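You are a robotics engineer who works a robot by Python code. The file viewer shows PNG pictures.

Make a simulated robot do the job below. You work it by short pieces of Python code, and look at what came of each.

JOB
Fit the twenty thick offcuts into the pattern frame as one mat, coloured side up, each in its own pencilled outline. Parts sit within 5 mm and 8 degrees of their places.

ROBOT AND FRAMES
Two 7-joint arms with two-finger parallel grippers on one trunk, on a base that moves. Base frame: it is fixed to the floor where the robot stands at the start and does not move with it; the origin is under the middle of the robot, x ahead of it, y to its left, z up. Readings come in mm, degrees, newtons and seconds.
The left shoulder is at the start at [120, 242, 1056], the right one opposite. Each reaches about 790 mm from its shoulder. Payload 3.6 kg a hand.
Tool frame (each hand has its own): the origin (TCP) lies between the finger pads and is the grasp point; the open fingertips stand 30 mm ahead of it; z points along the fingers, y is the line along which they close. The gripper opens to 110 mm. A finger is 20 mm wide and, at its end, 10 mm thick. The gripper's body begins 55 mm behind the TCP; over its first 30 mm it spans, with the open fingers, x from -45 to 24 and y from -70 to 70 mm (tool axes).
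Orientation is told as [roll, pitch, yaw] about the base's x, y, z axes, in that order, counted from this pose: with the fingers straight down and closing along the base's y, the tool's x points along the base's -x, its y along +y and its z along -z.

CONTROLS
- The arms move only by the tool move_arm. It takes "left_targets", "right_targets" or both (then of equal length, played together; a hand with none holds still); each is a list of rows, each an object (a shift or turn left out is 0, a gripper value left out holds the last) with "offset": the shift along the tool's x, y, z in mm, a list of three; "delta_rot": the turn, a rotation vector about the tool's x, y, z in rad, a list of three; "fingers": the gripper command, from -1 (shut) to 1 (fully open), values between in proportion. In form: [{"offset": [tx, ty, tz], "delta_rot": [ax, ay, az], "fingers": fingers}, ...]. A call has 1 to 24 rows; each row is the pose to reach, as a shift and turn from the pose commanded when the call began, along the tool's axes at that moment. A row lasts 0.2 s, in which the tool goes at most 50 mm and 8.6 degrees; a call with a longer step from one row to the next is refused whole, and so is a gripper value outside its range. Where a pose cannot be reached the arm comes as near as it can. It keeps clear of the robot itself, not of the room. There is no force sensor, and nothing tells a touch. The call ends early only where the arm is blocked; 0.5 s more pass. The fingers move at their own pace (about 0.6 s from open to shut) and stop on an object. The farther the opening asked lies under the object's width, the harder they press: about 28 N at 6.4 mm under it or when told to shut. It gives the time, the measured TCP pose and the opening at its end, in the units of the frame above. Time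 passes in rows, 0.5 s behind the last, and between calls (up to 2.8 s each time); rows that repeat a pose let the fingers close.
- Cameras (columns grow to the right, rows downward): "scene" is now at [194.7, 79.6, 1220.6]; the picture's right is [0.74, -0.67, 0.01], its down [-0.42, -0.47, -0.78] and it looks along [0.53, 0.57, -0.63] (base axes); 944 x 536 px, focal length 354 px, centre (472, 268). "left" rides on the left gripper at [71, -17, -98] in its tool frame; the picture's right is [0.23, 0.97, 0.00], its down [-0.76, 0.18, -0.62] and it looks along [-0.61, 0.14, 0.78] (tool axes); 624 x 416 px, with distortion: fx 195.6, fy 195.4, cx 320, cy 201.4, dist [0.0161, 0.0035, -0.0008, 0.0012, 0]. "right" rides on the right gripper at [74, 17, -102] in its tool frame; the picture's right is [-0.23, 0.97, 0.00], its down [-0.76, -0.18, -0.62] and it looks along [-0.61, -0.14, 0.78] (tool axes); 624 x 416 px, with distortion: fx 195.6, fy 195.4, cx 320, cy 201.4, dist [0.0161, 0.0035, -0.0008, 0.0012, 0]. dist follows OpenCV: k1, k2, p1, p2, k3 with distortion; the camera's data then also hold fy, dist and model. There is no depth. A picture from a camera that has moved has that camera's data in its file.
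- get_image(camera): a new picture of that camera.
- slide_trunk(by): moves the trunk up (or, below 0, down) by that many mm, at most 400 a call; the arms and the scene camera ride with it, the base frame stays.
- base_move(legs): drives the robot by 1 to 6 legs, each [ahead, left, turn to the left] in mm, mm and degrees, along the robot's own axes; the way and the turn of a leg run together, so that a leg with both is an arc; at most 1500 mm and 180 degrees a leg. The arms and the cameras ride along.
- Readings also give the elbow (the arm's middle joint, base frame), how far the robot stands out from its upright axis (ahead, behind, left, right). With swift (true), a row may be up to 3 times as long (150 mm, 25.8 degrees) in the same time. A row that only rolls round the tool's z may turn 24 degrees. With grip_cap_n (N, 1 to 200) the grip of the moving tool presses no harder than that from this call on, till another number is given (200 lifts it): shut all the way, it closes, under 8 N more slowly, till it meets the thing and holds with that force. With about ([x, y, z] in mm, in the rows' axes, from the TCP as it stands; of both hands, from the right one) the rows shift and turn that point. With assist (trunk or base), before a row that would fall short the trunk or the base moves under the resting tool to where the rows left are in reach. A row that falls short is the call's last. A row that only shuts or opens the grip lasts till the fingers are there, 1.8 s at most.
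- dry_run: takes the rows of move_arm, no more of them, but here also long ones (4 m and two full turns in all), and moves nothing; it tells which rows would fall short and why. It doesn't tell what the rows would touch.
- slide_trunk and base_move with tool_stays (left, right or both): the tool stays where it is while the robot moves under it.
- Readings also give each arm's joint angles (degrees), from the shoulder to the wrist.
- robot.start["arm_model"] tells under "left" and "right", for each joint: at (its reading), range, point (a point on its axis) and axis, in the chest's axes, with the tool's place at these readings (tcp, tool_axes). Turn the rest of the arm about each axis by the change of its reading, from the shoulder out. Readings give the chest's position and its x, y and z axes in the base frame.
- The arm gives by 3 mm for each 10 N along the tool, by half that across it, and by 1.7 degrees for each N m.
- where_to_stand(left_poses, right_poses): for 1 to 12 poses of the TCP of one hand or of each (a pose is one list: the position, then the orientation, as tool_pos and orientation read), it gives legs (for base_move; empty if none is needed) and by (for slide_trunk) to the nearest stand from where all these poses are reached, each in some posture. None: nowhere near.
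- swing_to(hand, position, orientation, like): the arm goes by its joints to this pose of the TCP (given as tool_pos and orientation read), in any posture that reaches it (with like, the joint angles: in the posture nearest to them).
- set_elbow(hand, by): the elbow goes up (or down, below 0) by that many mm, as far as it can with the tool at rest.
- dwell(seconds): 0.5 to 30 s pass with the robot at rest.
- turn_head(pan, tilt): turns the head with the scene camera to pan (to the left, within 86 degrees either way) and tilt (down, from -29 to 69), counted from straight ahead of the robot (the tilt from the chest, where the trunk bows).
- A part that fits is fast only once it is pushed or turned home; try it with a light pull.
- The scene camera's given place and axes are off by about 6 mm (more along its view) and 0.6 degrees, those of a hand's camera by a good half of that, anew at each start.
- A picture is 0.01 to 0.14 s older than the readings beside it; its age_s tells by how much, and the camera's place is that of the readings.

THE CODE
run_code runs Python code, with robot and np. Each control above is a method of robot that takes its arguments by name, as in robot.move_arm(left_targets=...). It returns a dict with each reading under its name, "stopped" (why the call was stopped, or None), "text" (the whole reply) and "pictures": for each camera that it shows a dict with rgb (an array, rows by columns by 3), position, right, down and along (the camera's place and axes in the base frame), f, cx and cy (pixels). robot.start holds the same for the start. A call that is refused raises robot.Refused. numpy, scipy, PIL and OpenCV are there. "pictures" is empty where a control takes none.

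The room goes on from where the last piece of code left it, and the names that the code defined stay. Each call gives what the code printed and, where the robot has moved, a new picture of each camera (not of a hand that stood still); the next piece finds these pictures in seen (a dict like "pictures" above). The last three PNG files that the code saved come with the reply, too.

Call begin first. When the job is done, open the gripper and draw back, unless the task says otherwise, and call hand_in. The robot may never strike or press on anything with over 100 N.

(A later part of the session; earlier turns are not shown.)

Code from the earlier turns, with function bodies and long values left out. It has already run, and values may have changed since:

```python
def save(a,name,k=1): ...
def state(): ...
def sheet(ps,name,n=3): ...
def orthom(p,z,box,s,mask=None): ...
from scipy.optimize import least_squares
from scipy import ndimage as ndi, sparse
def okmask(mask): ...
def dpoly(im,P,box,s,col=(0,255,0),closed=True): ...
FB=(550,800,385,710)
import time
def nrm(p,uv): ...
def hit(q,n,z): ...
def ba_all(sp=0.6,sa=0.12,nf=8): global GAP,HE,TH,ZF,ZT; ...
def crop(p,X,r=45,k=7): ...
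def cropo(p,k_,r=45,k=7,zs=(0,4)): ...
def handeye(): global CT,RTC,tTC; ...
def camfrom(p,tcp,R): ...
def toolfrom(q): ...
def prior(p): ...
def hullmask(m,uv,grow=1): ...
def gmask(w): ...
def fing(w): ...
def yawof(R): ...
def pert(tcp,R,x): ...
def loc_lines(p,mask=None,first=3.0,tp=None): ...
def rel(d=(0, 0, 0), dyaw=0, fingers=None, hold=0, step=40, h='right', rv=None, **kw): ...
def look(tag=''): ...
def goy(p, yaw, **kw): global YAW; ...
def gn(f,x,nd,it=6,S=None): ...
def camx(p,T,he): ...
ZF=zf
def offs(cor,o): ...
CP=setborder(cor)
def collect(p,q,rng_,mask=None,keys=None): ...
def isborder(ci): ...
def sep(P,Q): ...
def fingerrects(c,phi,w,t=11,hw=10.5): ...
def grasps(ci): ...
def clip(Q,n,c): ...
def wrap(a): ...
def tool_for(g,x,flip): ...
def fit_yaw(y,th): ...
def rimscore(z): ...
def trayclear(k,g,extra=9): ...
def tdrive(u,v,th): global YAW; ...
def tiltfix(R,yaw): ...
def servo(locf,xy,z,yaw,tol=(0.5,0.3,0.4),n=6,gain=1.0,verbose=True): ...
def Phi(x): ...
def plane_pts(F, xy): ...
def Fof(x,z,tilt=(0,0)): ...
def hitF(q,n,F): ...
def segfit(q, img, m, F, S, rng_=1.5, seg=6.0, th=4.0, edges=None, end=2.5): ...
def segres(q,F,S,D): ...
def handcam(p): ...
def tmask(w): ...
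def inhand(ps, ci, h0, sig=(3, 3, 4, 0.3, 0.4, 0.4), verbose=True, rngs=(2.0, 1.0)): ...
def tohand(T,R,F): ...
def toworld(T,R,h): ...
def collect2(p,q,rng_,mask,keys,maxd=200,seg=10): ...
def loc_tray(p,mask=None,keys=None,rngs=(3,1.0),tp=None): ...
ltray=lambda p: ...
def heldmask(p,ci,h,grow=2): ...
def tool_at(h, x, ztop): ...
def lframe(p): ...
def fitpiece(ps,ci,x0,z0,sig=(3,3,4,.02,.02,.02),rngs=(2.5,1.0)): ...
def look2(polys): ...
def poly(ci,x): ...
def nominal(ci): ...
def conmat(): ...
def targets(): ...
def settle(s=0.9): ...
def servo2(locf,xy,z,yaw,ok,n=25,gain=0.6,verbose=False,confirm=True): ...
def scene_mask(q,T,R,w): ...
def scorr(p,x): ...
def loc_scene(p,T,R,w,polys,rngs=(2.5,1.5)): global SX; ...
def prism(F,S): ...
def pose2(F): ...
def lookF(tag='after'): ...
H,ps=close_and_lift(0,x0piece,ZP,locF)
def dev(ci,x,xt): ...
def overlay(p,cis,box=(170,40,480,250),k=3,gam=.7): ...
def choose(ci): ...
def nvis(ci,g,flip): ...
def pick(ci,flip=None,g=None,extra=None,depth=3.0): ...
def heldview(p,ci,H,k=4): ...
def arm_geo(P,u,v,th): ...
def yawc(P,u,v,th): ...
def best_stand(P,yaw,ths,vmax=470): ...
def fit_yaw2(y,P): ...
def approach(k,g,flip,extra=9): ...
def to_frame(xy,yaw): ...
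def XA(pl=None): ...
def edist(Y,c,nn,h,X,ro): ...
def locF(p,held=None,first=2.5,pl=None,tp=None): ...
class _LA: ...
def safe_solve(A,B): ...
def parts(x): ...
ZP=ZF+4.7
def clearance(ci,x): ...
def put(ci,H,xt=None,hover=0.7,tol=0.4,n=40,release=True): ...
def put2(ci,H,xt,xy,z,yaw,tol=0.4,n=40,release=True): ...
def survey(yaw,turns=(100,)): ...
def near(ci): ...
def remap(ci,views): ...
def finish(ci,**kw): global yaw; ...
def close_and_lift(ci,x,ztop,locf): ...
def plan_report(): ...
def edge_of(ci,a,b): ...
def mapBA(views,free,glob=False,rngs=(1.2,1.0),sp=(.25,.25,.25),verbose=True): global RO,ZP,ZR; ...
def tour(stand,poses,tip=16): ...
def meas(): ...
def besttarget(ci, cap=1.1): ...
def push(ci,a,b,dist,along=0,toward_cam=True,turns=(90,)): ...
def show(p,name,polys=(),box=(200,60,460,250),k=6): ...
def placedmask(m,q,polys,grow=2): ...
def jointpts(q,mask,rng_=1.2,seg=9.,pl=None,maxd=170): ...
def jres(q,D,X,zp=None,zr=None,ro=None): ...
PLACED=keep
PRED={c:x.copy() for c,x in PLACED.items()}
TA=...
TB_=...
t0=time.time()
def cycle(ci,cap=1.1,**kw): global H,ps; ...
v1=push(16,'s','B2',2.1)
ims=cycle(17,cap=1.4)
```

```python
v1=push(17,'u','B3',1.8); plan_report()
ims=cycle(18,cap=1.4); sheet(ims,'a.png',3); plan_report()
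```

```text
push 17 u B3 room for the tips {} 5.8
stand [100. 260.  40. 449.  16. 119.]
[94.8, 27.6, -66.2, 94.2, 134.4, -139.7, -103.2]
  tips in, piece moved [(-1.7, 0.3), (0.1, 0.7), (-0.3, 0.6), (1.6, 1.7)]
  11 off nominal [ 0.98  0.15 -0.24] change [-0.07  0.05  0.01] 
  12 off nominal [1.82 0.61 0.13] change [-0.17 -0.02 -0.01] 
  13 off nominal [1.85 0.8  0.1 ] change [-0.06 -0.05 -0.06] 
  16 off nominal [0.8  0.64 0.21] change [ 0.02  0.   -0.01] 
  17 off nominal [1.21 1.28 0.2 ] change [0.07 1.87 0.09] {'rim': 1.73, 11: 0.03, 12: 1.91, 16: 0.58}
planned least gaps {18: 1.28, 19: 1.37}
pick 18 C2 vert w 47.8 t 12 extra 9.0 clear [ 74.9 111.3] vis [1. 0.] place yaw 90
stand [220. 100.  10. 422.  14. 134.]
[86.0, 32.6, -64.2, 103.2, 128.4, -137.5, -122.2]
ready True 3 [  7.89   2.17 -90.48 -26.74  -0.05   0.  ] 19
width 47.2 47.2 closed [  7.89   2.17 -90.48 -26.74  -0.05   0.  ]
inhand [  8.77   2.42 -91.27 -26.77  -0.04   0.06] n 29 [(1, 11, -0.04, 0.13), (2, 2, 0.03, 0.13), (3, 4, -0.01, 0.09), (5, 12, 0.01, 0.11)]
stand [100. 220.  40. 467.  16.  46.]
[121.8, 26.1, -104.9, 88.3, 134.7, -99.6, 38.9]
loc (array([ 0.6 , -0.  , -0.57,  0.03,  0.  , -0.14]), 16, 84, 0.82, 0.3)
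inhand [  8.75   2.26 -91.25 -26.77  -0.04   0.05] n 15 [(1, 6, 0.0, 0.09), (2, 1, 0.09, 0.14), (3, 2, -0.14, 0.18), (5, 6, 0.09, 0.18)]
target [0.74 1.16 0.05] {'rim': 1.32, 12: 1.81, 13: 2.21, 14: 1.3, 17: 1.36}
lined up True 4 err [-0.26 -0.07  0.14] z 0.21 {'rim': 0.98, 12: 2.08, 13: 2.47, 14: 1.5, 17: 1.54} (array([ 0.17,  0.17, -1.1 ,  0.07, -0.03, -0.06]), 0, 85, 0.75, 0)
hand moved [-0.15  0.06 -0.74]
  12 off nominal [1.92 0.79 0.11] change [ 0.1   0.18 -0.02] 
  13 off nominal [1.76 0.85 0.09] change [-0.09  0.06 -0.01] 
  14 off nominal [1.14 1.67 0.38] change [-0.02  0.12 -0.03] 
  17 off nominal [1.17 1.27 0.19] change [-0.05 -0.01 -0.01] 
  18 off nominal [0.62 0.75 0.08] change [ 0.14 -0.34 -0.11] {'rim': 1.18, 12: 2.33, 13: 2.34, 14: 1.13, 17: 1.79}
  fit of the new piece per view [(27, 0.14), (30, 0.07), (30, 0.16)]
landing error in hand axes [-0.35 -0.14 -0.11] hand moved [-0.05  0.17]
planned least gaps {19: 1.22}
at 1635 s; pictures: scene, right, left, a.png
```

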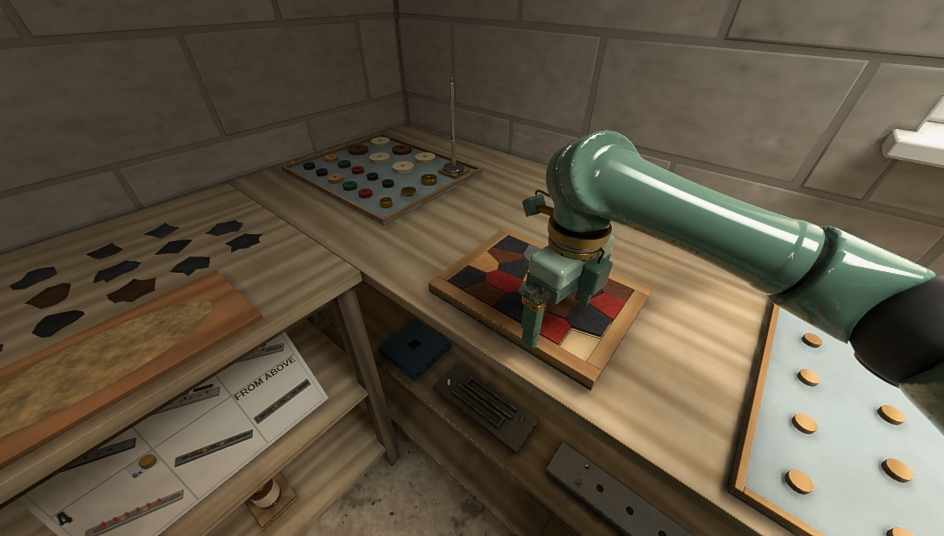

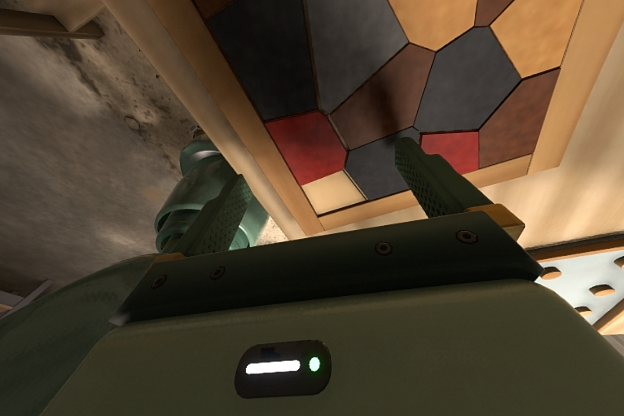

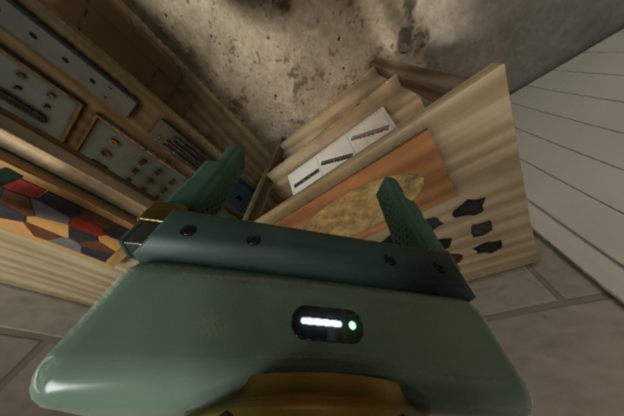

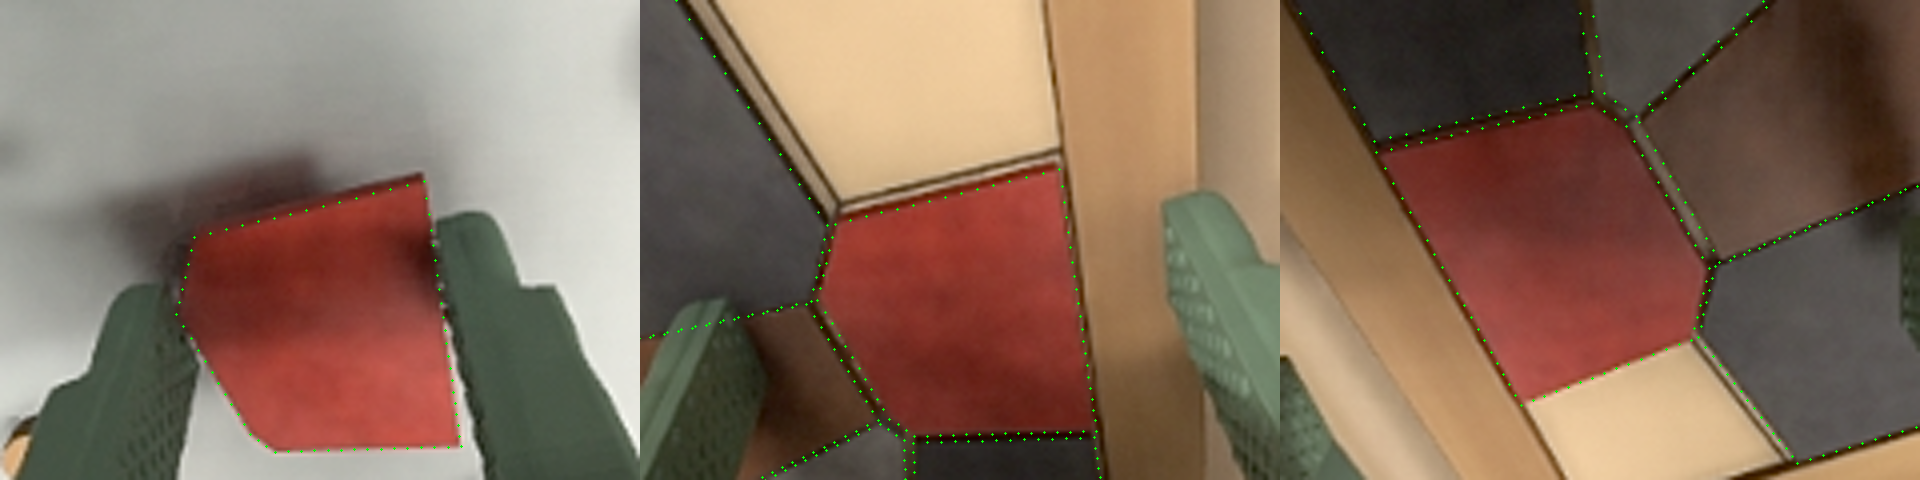

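```python
v1=push(18,'x','B4',1.2); plan_report()
g_=choose(19)[1]; fl_=int(np.argmin([abs(wrap(tool_for(g_,nominal(19),f)[1]-200)) for f in (0,1)]))
ims=cycle(19,cap=1.7,flip=fl_); sheet(ims,'a.png',3)
```

```text
push 18 x B4 room for the tips {} 9.8
stand [100. 140.  50. 458.   8. 131.]
[98.9, 35.9, -71.8, 91.9, 131.8, -130.7, -120.0]
  tips in, piece moved [(-1.4, -0.1), (0.3, 0.6), (-0.0, 0.4), (-0.0, 0.4), (0.4, 0.5), (1.4, 1.1)]
  12 off nominal [1.94 0.85 0.1 ] change [ 0.02  0.06 -0.01] 
  13 off nominal [1.66 0.81 0.08] change [-0.11 -0.04 -0.01] 
  14 off nominal [1.09 1.66 0.36] change [-0.04 -0.01 -0.02] 
  17 off nominal [1.16 1.3  0.18] change [-0.01  0.03 -0.01] 
  18 off nominal [ 0.34  2.3  -0.03] change [-0.28  1.56 -0.1 ] {'rim': 0.94, 12: 1.71, 13: 2.2, 14: 2.11, 17: 0.28}
planned least gaps {19: 1.45}
pick 19 D3 edge2 w 40.3 t 10 extra 9.0 clear [99.  23.5] vis [1. 0.] place yaw 180
stand [160. 100.   0. 420.  15. 142.]
[86.0, 32.9, -63.9, 102.9, 128.1, -137.3, -132.7]
ready True 3 [  0.43   1.24 179.65 -26.66   0.31  -0.07] 19
width 39.9 39.9 closed [  0.43   1.24 179.65 -26.66   0.31  -0.07]
inhand [  0.23   1.33 179.7  -26.51   0.29  -0.22] n 30 [(0, 12, 0.12, 0.17), (1, 4, 0.1, 0.13), (2, 12, 0.01, 0.09), (3, 2, 0.65, 0.19)]
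stand [100. 260.  30. 452.  21.  45.]
[110.9, 25.0, -88.7, 93.1, 131.7, -113.8, -44.9]
loc (array([-0.09,  0.85, -0.59,  0.01,  0.01, -0.18]), 0, 116, 0.45, 0)
inhand [  0.07   1.12 179.56 -26.51   0.29  -0.23] n 15 [(0, 6, 0.04, 0.14), (1, 2, 0.03, 0.14), (2, 6, 0.02, 0.09), (3, 1, 0.01, 0.1)]
target [0.91 1.08 0.1 ] {'rim': 1.49, 14: 1.44, 18: 2.4}
lined up True 8 err [ 0.51 -0.05 -0.08] z -0.17 {'rim': 1.52, 14: 0.93, 18: 2.5} (array([ 0.45,  0.58, -0.52,  0.04,  0.02, -0.13]), 0, 112, 0.41, 0)
hand moved [-0.39  0.34  0.14]
  13 off nominal [1.71 0.93 0.08] change [0.06 0.12 0.01] 
  14 off nominal [1.1  1.69 0.34] change [ 0.01  0.03 -0.02] 
  18 off nominal [ 0.34  2.37 -0.04] change [ 0.01  0.07 -0.01] 
  19 off nominal [ 2.11  1.05 -0.35] change [ 0.68  0.01 -0.37] {'rim': 1.36, 14: 0.19, 18: 2.47}
  fit of the new piece per view [(34, 0.11), (34, 0.13), (32, 0.22)]
landing error in hand axes [-0.68 -0.   -0.37] hand moved [ 0.16 -0.33]
at 1717 s; pictures: scene, right, left, a.png
```

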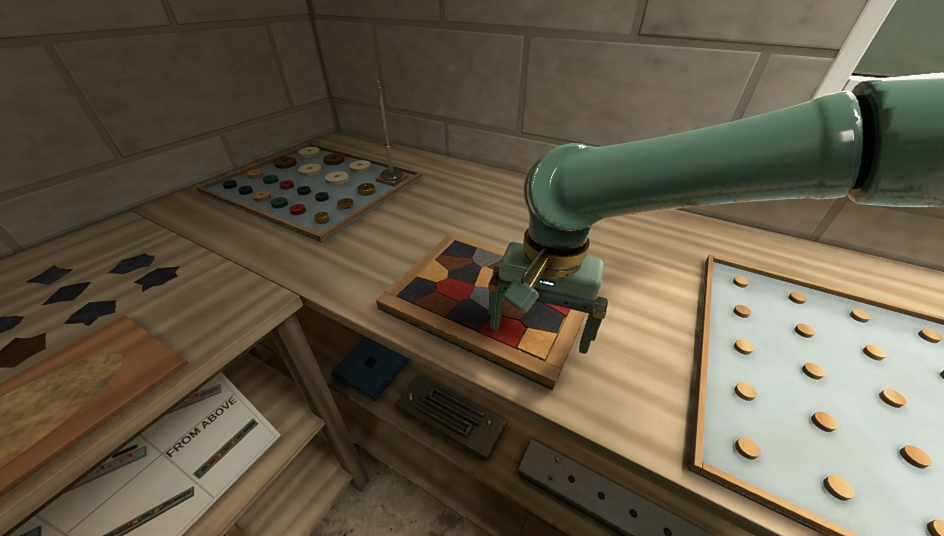

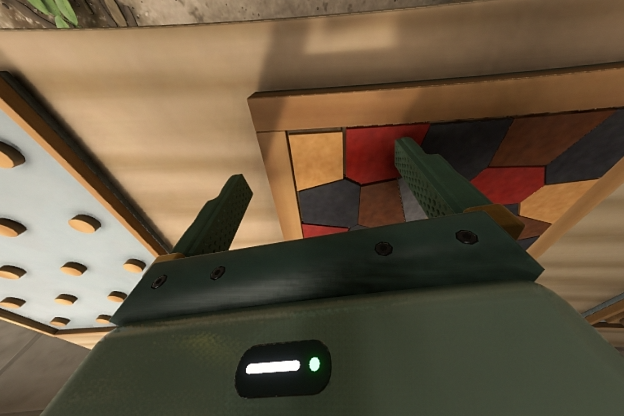

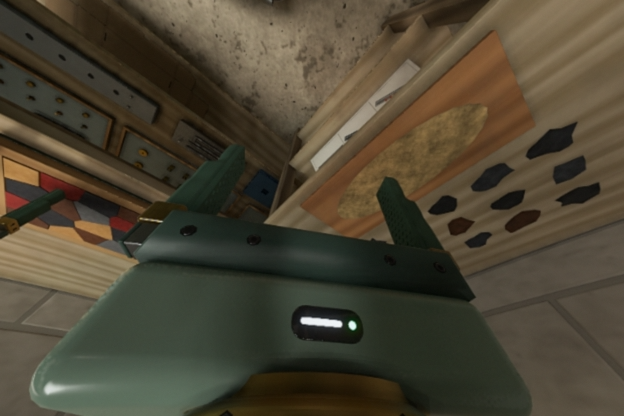

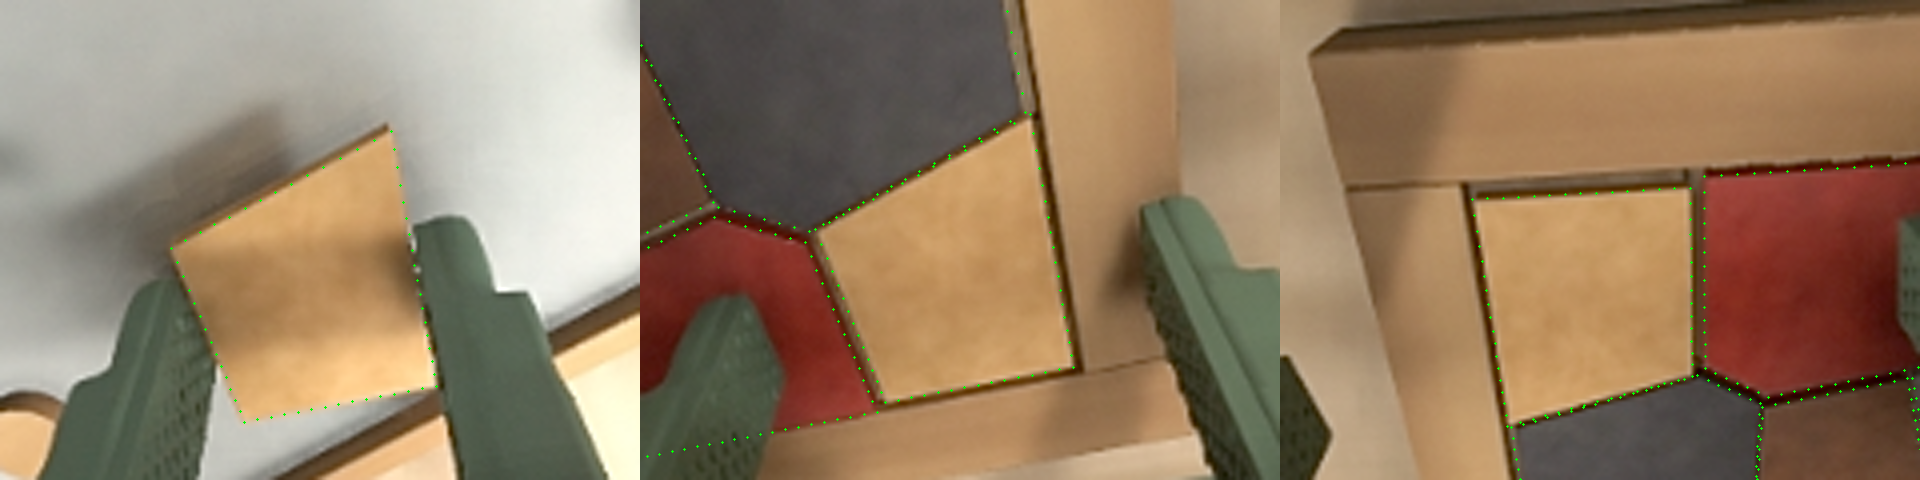

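```python
FB_=tour((140,240,40),[((660,520),20),((750,500),20),((660,450),30),((700,530),90),((630,530),100),((610,500),170),((690,490),185),((620,440),230),((700,440),240)])
FA_=tour((160,380,40),[((690,630),20),((760,620),20),((700,660),95),((640,640),100),((620,610),170),((690,610),190),((650,590),20)])
FIN=FA_+FB_
for c in PLACED: PRED[c]=PLACED[c].copy()
mapBA(FIN,list(PLACED),sp=(1,1,.7),rngs=(1.5,1.2),verbose=False)
X=XA(); rows=[];rhs=[];wt=[]
for p in FIN:
    q=camfrom(p,*p['T']); D=p['J']; r=jres(q,D,X); A=np.zeros((len(D),24,6))
    for o,w in ((0,D[:,14]),(7,-D[:,18])):
        c=D[:,o].astype(int); Y=hit(q,D[:,o+4:o+7],ZP); nn=D[:,o+1:o+3]; z=Y-X[c,:2]; dz=-((Y-q['position'][:2])*nn).sum(1)/(q['position'][2]-ZP)
        A[np.arange(len(D)),c]+=w[:,None]*np.c_[-nn,-np.radians(1)*(-z[:,1]*nn[:,0]+z[:,0]*nn[:,1]),dz,dz*z[:,0]*np.radians(1),dz*z[:,1]*np.radians(1)]
    rows.append(A[:,:20].reshape(len(D),-1)); rhs.append(r); wt.append(1/D[:,15])
A=np.concatenate(rows); r=np.concatenate(rhs); w=np.concatenate(wt)
y=least_squares(lambda y:np.r_[(A@y+r)*w/1.5,y/3],np.zeros(120),jac=lambda y:np.r_[A*w[:,None]/1.5,np.eye(120)/3],loss='soft_l1').x.reshape(20,6)
for c in range(20):
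    d_=PLACED[c]-nominal(c); print('cell %2d  off %.1f mm  turn %+.1f deg  top above floor %.1f mm  tilt %.1f deg'%(c,np.hypot(*d_[:2]),d_[2],ZP-ZF+y[c,3],np.hypot(*y[c,4:])))
def mosaic2(views,z,box,s):
    acc=0;ws=0
    for p in views:
        q=camfrom(p,*p['T']); im,m=orthom(q,z,box,s,okmask(gmask(p['w'])))
        Hh,W=m.shape; U=box[1]-(np.arange(Hh)+.5)/s; Vv=box[3]-(np.arange(W)+.5)/s
        d2=(U[:,None]-q['position'][0])**2+(Vv[None]-q['position'][1])**2
        w=m*(1/(1+d2/60**2))**3*np.clip(ndi.distance_transform_edt(m)/60,0,1); acc=acc+im*w[...,None]; ws=ws+w
    return (255*(acc/(ws[...,None]+1e-12)/255)**.75).astype(np.uint8)
im=mosaic2(FIN,ZP,FB,5); save(im,'a.png')
for P in CP: dpoly(im,P,FB,5)
save(im,'b.png')
```

```text
cell  0  off 1.2 mm  turn +0.1 deg  top above floor 4.3 mm  tilt 1.7 deg
cell  1  off 0.1 mm  turn -0.2 deg  top above floor 4.6 mm  tilt 0.5 deg
cell  2  off 0.0 mm  turn -0.3 deg  top above floor 4.3 mm  tilt 0.4 deg
cell  3  off 0.6 mm  turn -0.3 deg  top above floor 4.6 mm  tilt 0.5 deg
cell  4  off 0.7 mm  turn -0.1 deg  top above floor 4.5 mm  tilt 1.3 deg
cell  5  off 1.5 mm  turn +0.2 deg  top above floor 4.4 mm  tilt 0.1 deg
cell  6  off 0.7 mm  turn -0.3 deg  top above floor 4.2 mm  tilt 0.9 deg
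cell  7  off 1.2 mm  turn -0.2 deg  top above floor 4.5 mm  tilt 0.3 deg
cell  8  off 0.7 mm  turn +0.0 deg  top above floor 4.1 mm  tilt 0.9 deg
cell  9  off 1.5 mm  turn -0.4 deg  top above floor 4.5 mm  tilt 0.7 deg
cell 10  off 0.4 mm  turn -0.2 deg  top above floor 4.6 mm  tilt 0.1 deg
cell 11  off 1.1 mm  turn -0.3 deg  top above floor 4.5 mm  tilt 0.4 deg
cell 12  off 2.1 mm  turn +0.1 deg  top above floor 4.5 mm  tilt 0.1 deg
cell 13  off 2.0 mm  turn +0.2 deg  top above floor 4.5 mm  tilt 0.2 deg
cell 14  off 2.1 mm  turn +0.2 deg  top above floor 4.4 mm  tilt 0.7 deg
cell 15  off 0.3 mm  turn +0.2 deg  top above floor 4.1 mm  tilt 1.4 deg
cell 16  off 1.2 mm  turn +0.3 deg  top above floor 4.6 mm  tilt 0.4 deg
cell 17  off 1.9 mm  turn +0.1 deg  top above floor 4.4 mm  tilt 0.7 deg
cell 18  off 2.4 mm  turn -0.2 deg  top above floor 4.5 mm  tilt 0.5 deg
cell 19  off 2.4 mm  turn -0.4 deg  top above floor 4.5 mm  tilt 0.5 deg
at 1768 s; pictures: scene, right, left, a.png, b.png
```

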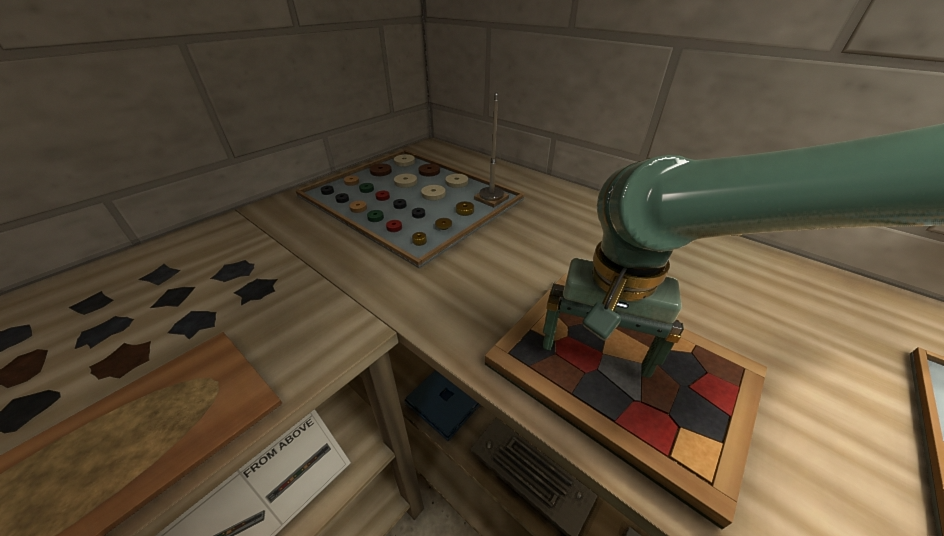

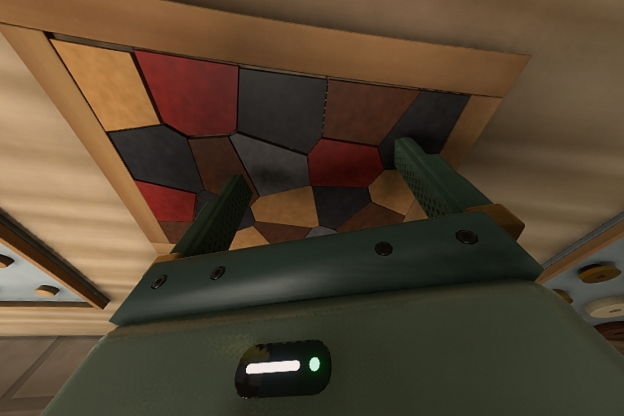

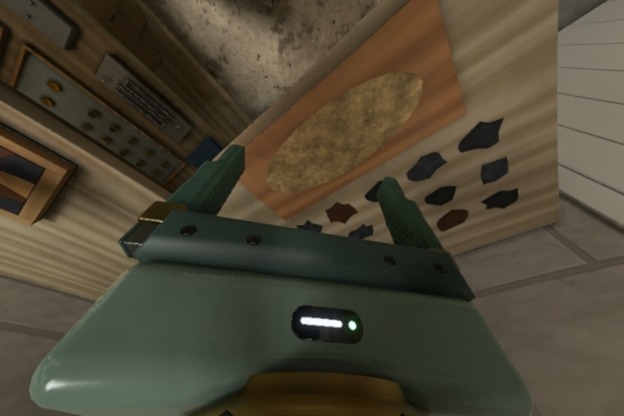

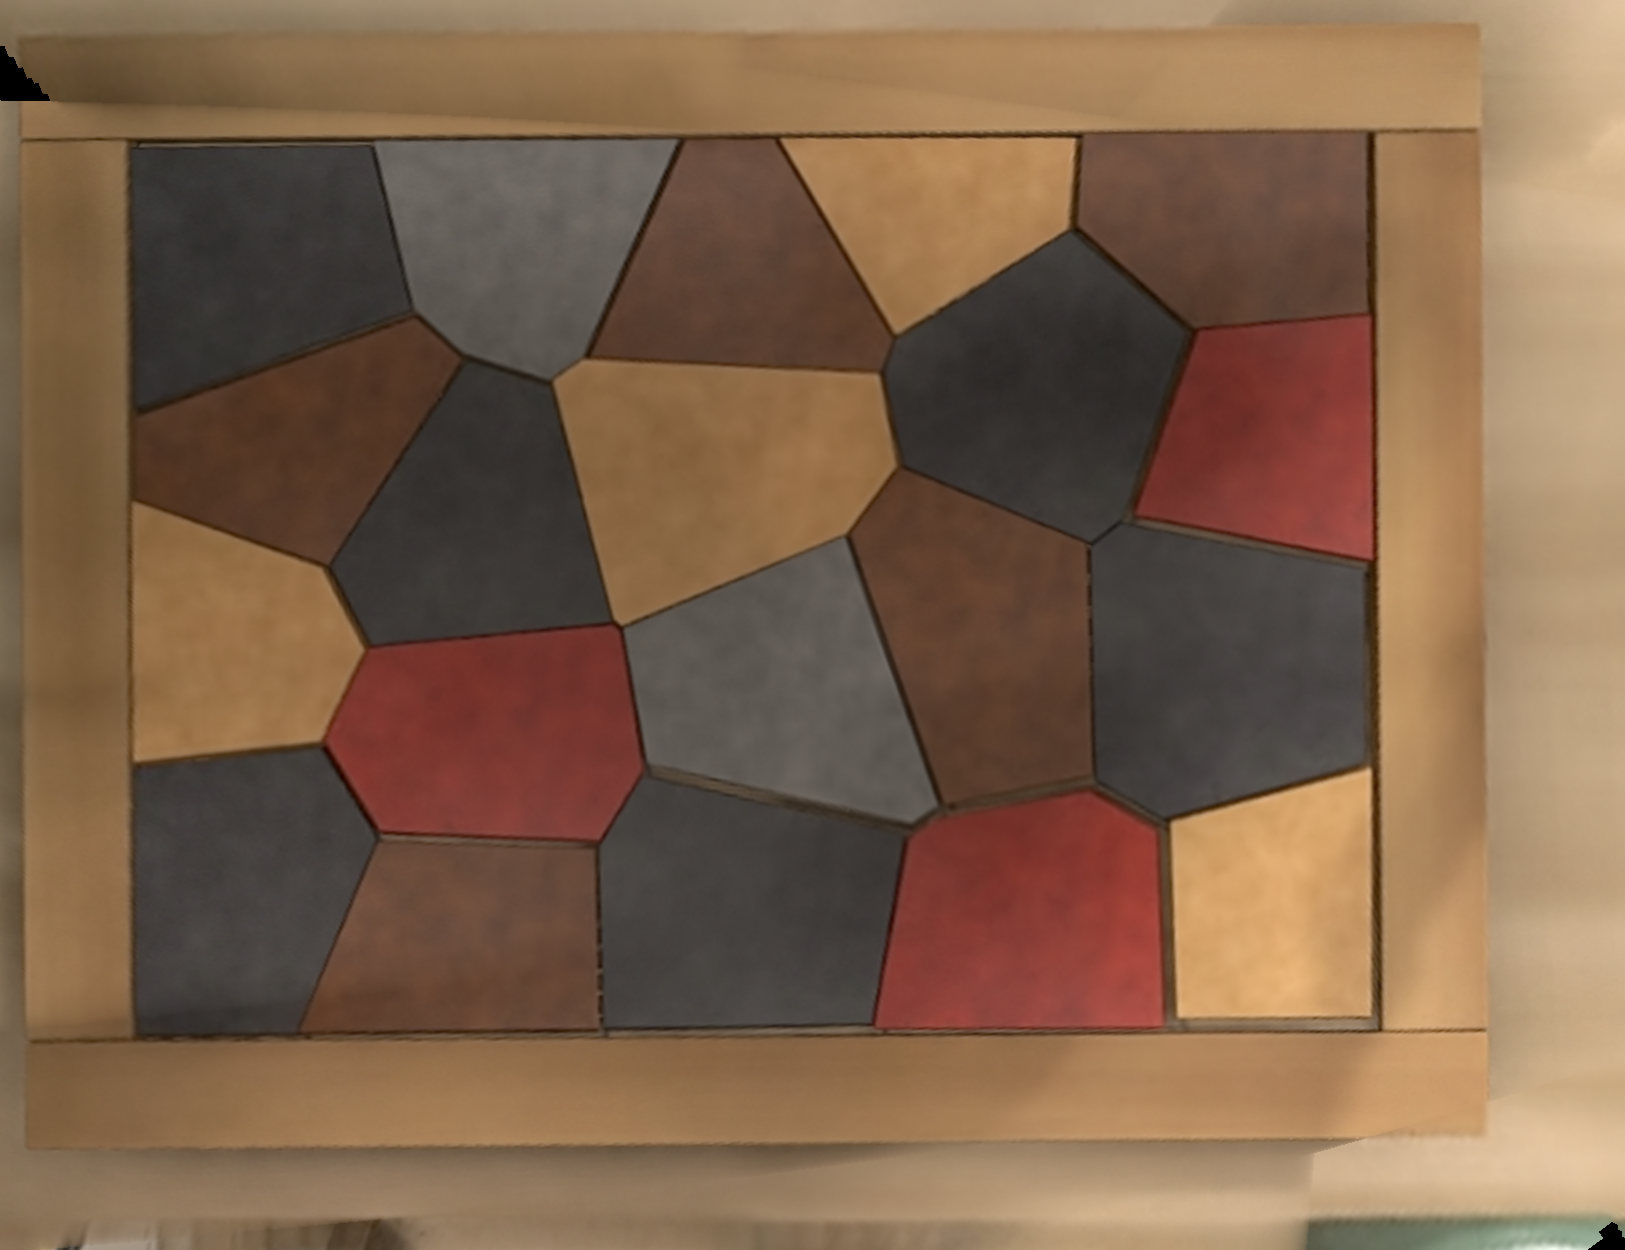

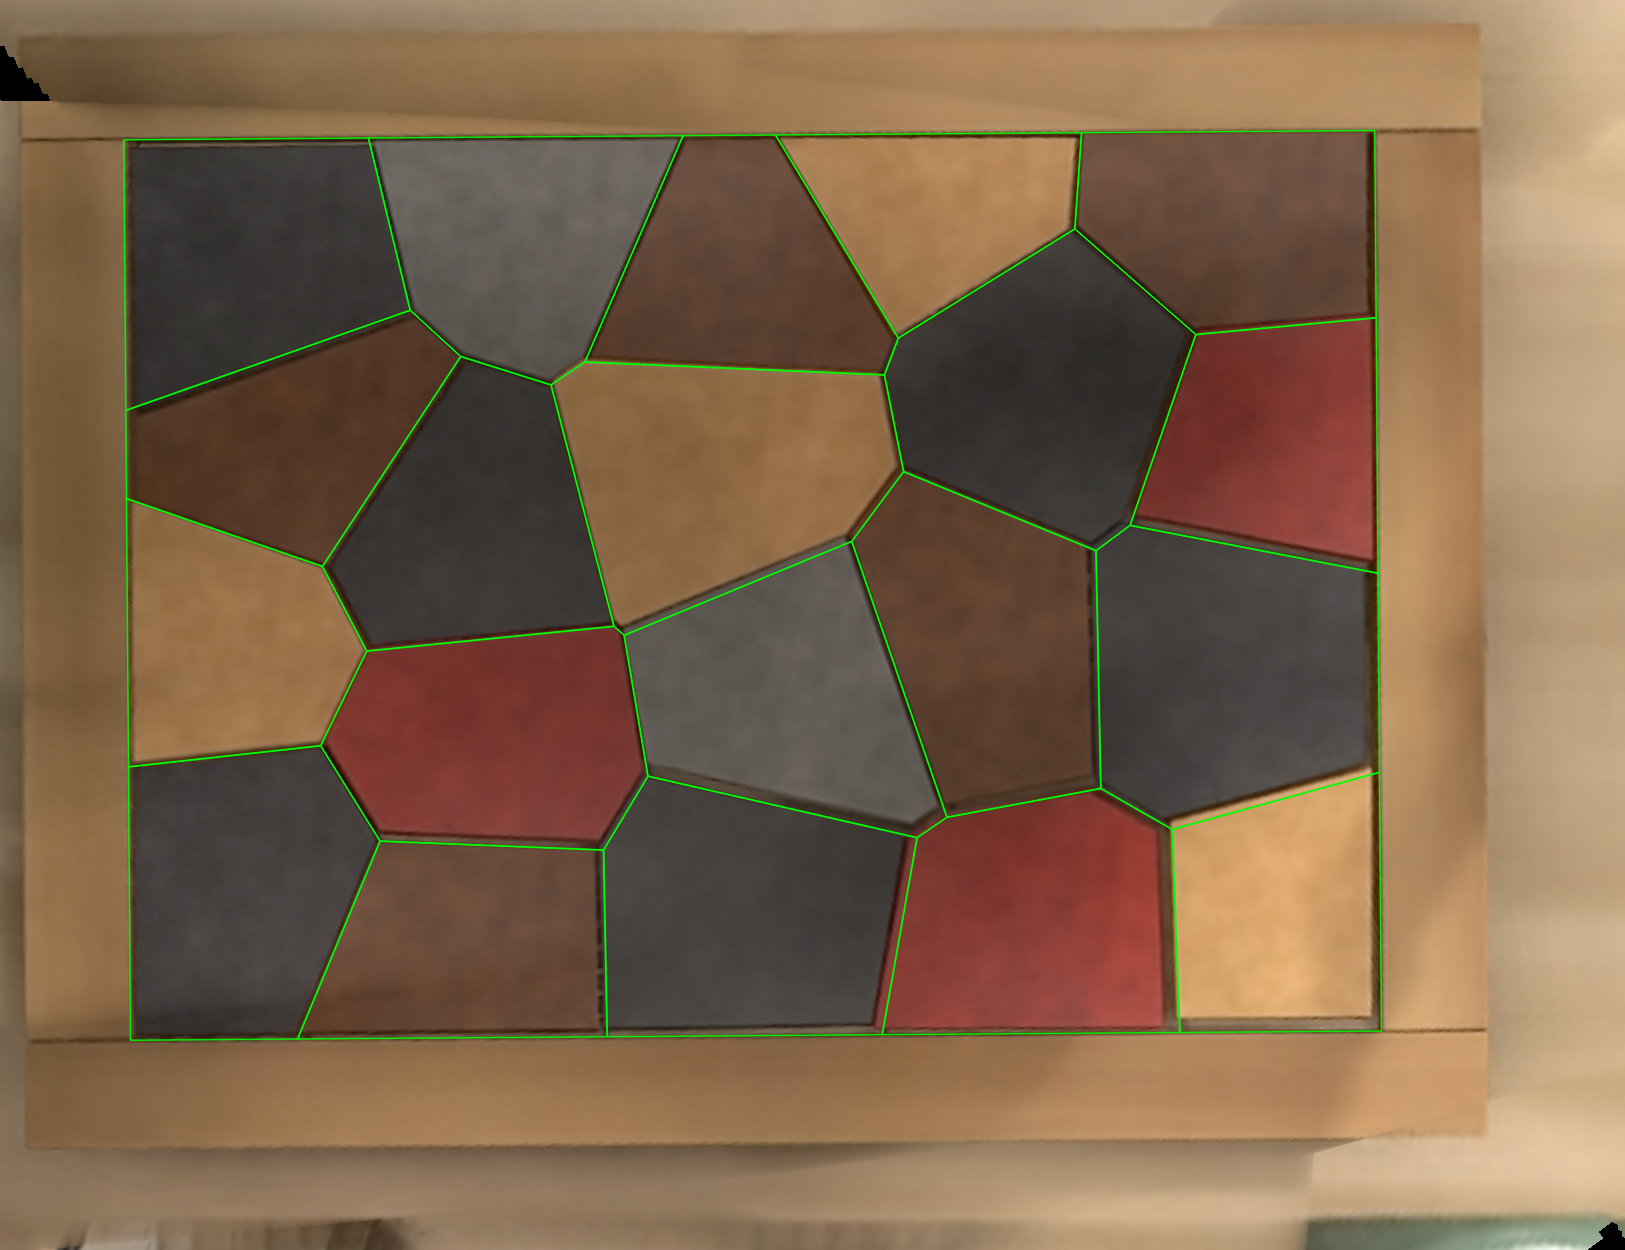

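```python
r = rel((0,0,90))
print(state())
```

```text
left [ 159.35  892.38 1021.5 ] [ 0.   0.  40.2] 109.8 [41.9, 132.2, -13.0, 131.4, 158.3, -93.6, 50.4] elbow [-105.4   781.29 1252.2 ]
right [650.09 589.45 961.4 ] [-0.1 -0.1 20.3] 109.9 [141.3, 34.4, -116.9, 105.8, 143.9, -93.3, 109.7] elbow [ 683.05  307.24 1198.8 ]
base [152.61 382.04] 40.3 chest [ 233.8   447.41 1059.1 ] trunk [-174.0, 589.0] t 1769.0
None
at 1769 s; pictures: scene, right
```

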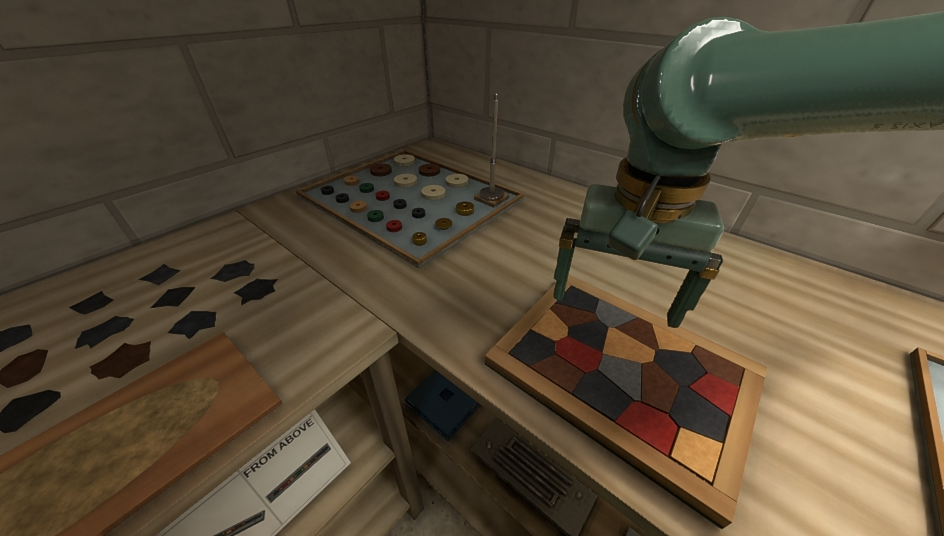

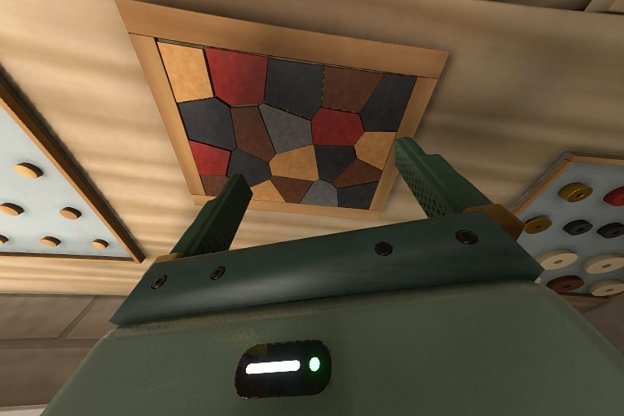

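```python
r = goy([640,400,960],40)
print(state())
```

```text
left [ 159.22  892.32 1021.7 ] [-0.1  0.  40.2] 109.8 [41.9, 132.2, -13.1, 131.3, 158.4, -93.7, 50.4] elbow [-105.4   781.29 1252.2 ]
right [637.1  403.22 958.6 ] [ 0.4 -0.3 40. ] 109.9 [154.2, 72.2, -120.3, 136.2, 146.2, -110.5, 96.7] elbow [ 663.83  114.31 1135.4 ]
base [152.7 382. ] 40.3 chest [ 233.71  447.45 1059.2 ] trunk [-174.0, 589.0] t 1770.5
None
at 1770 s; pictures: scene, right
```

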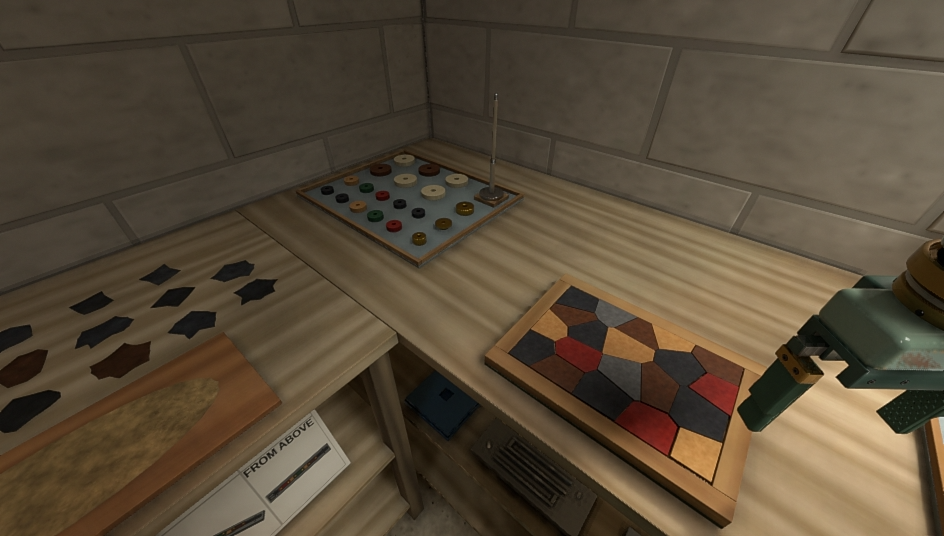

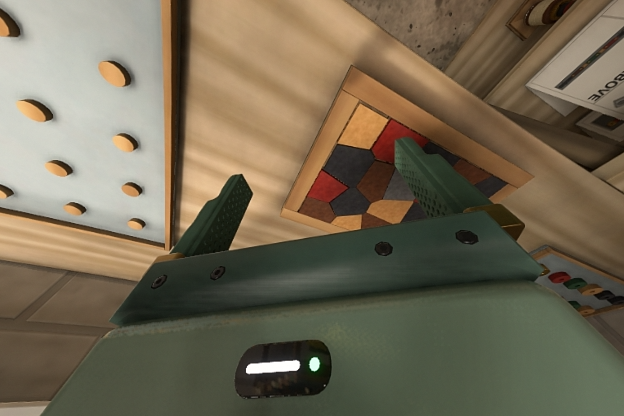

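Request:
hand_in()

```text
Handed in.
```

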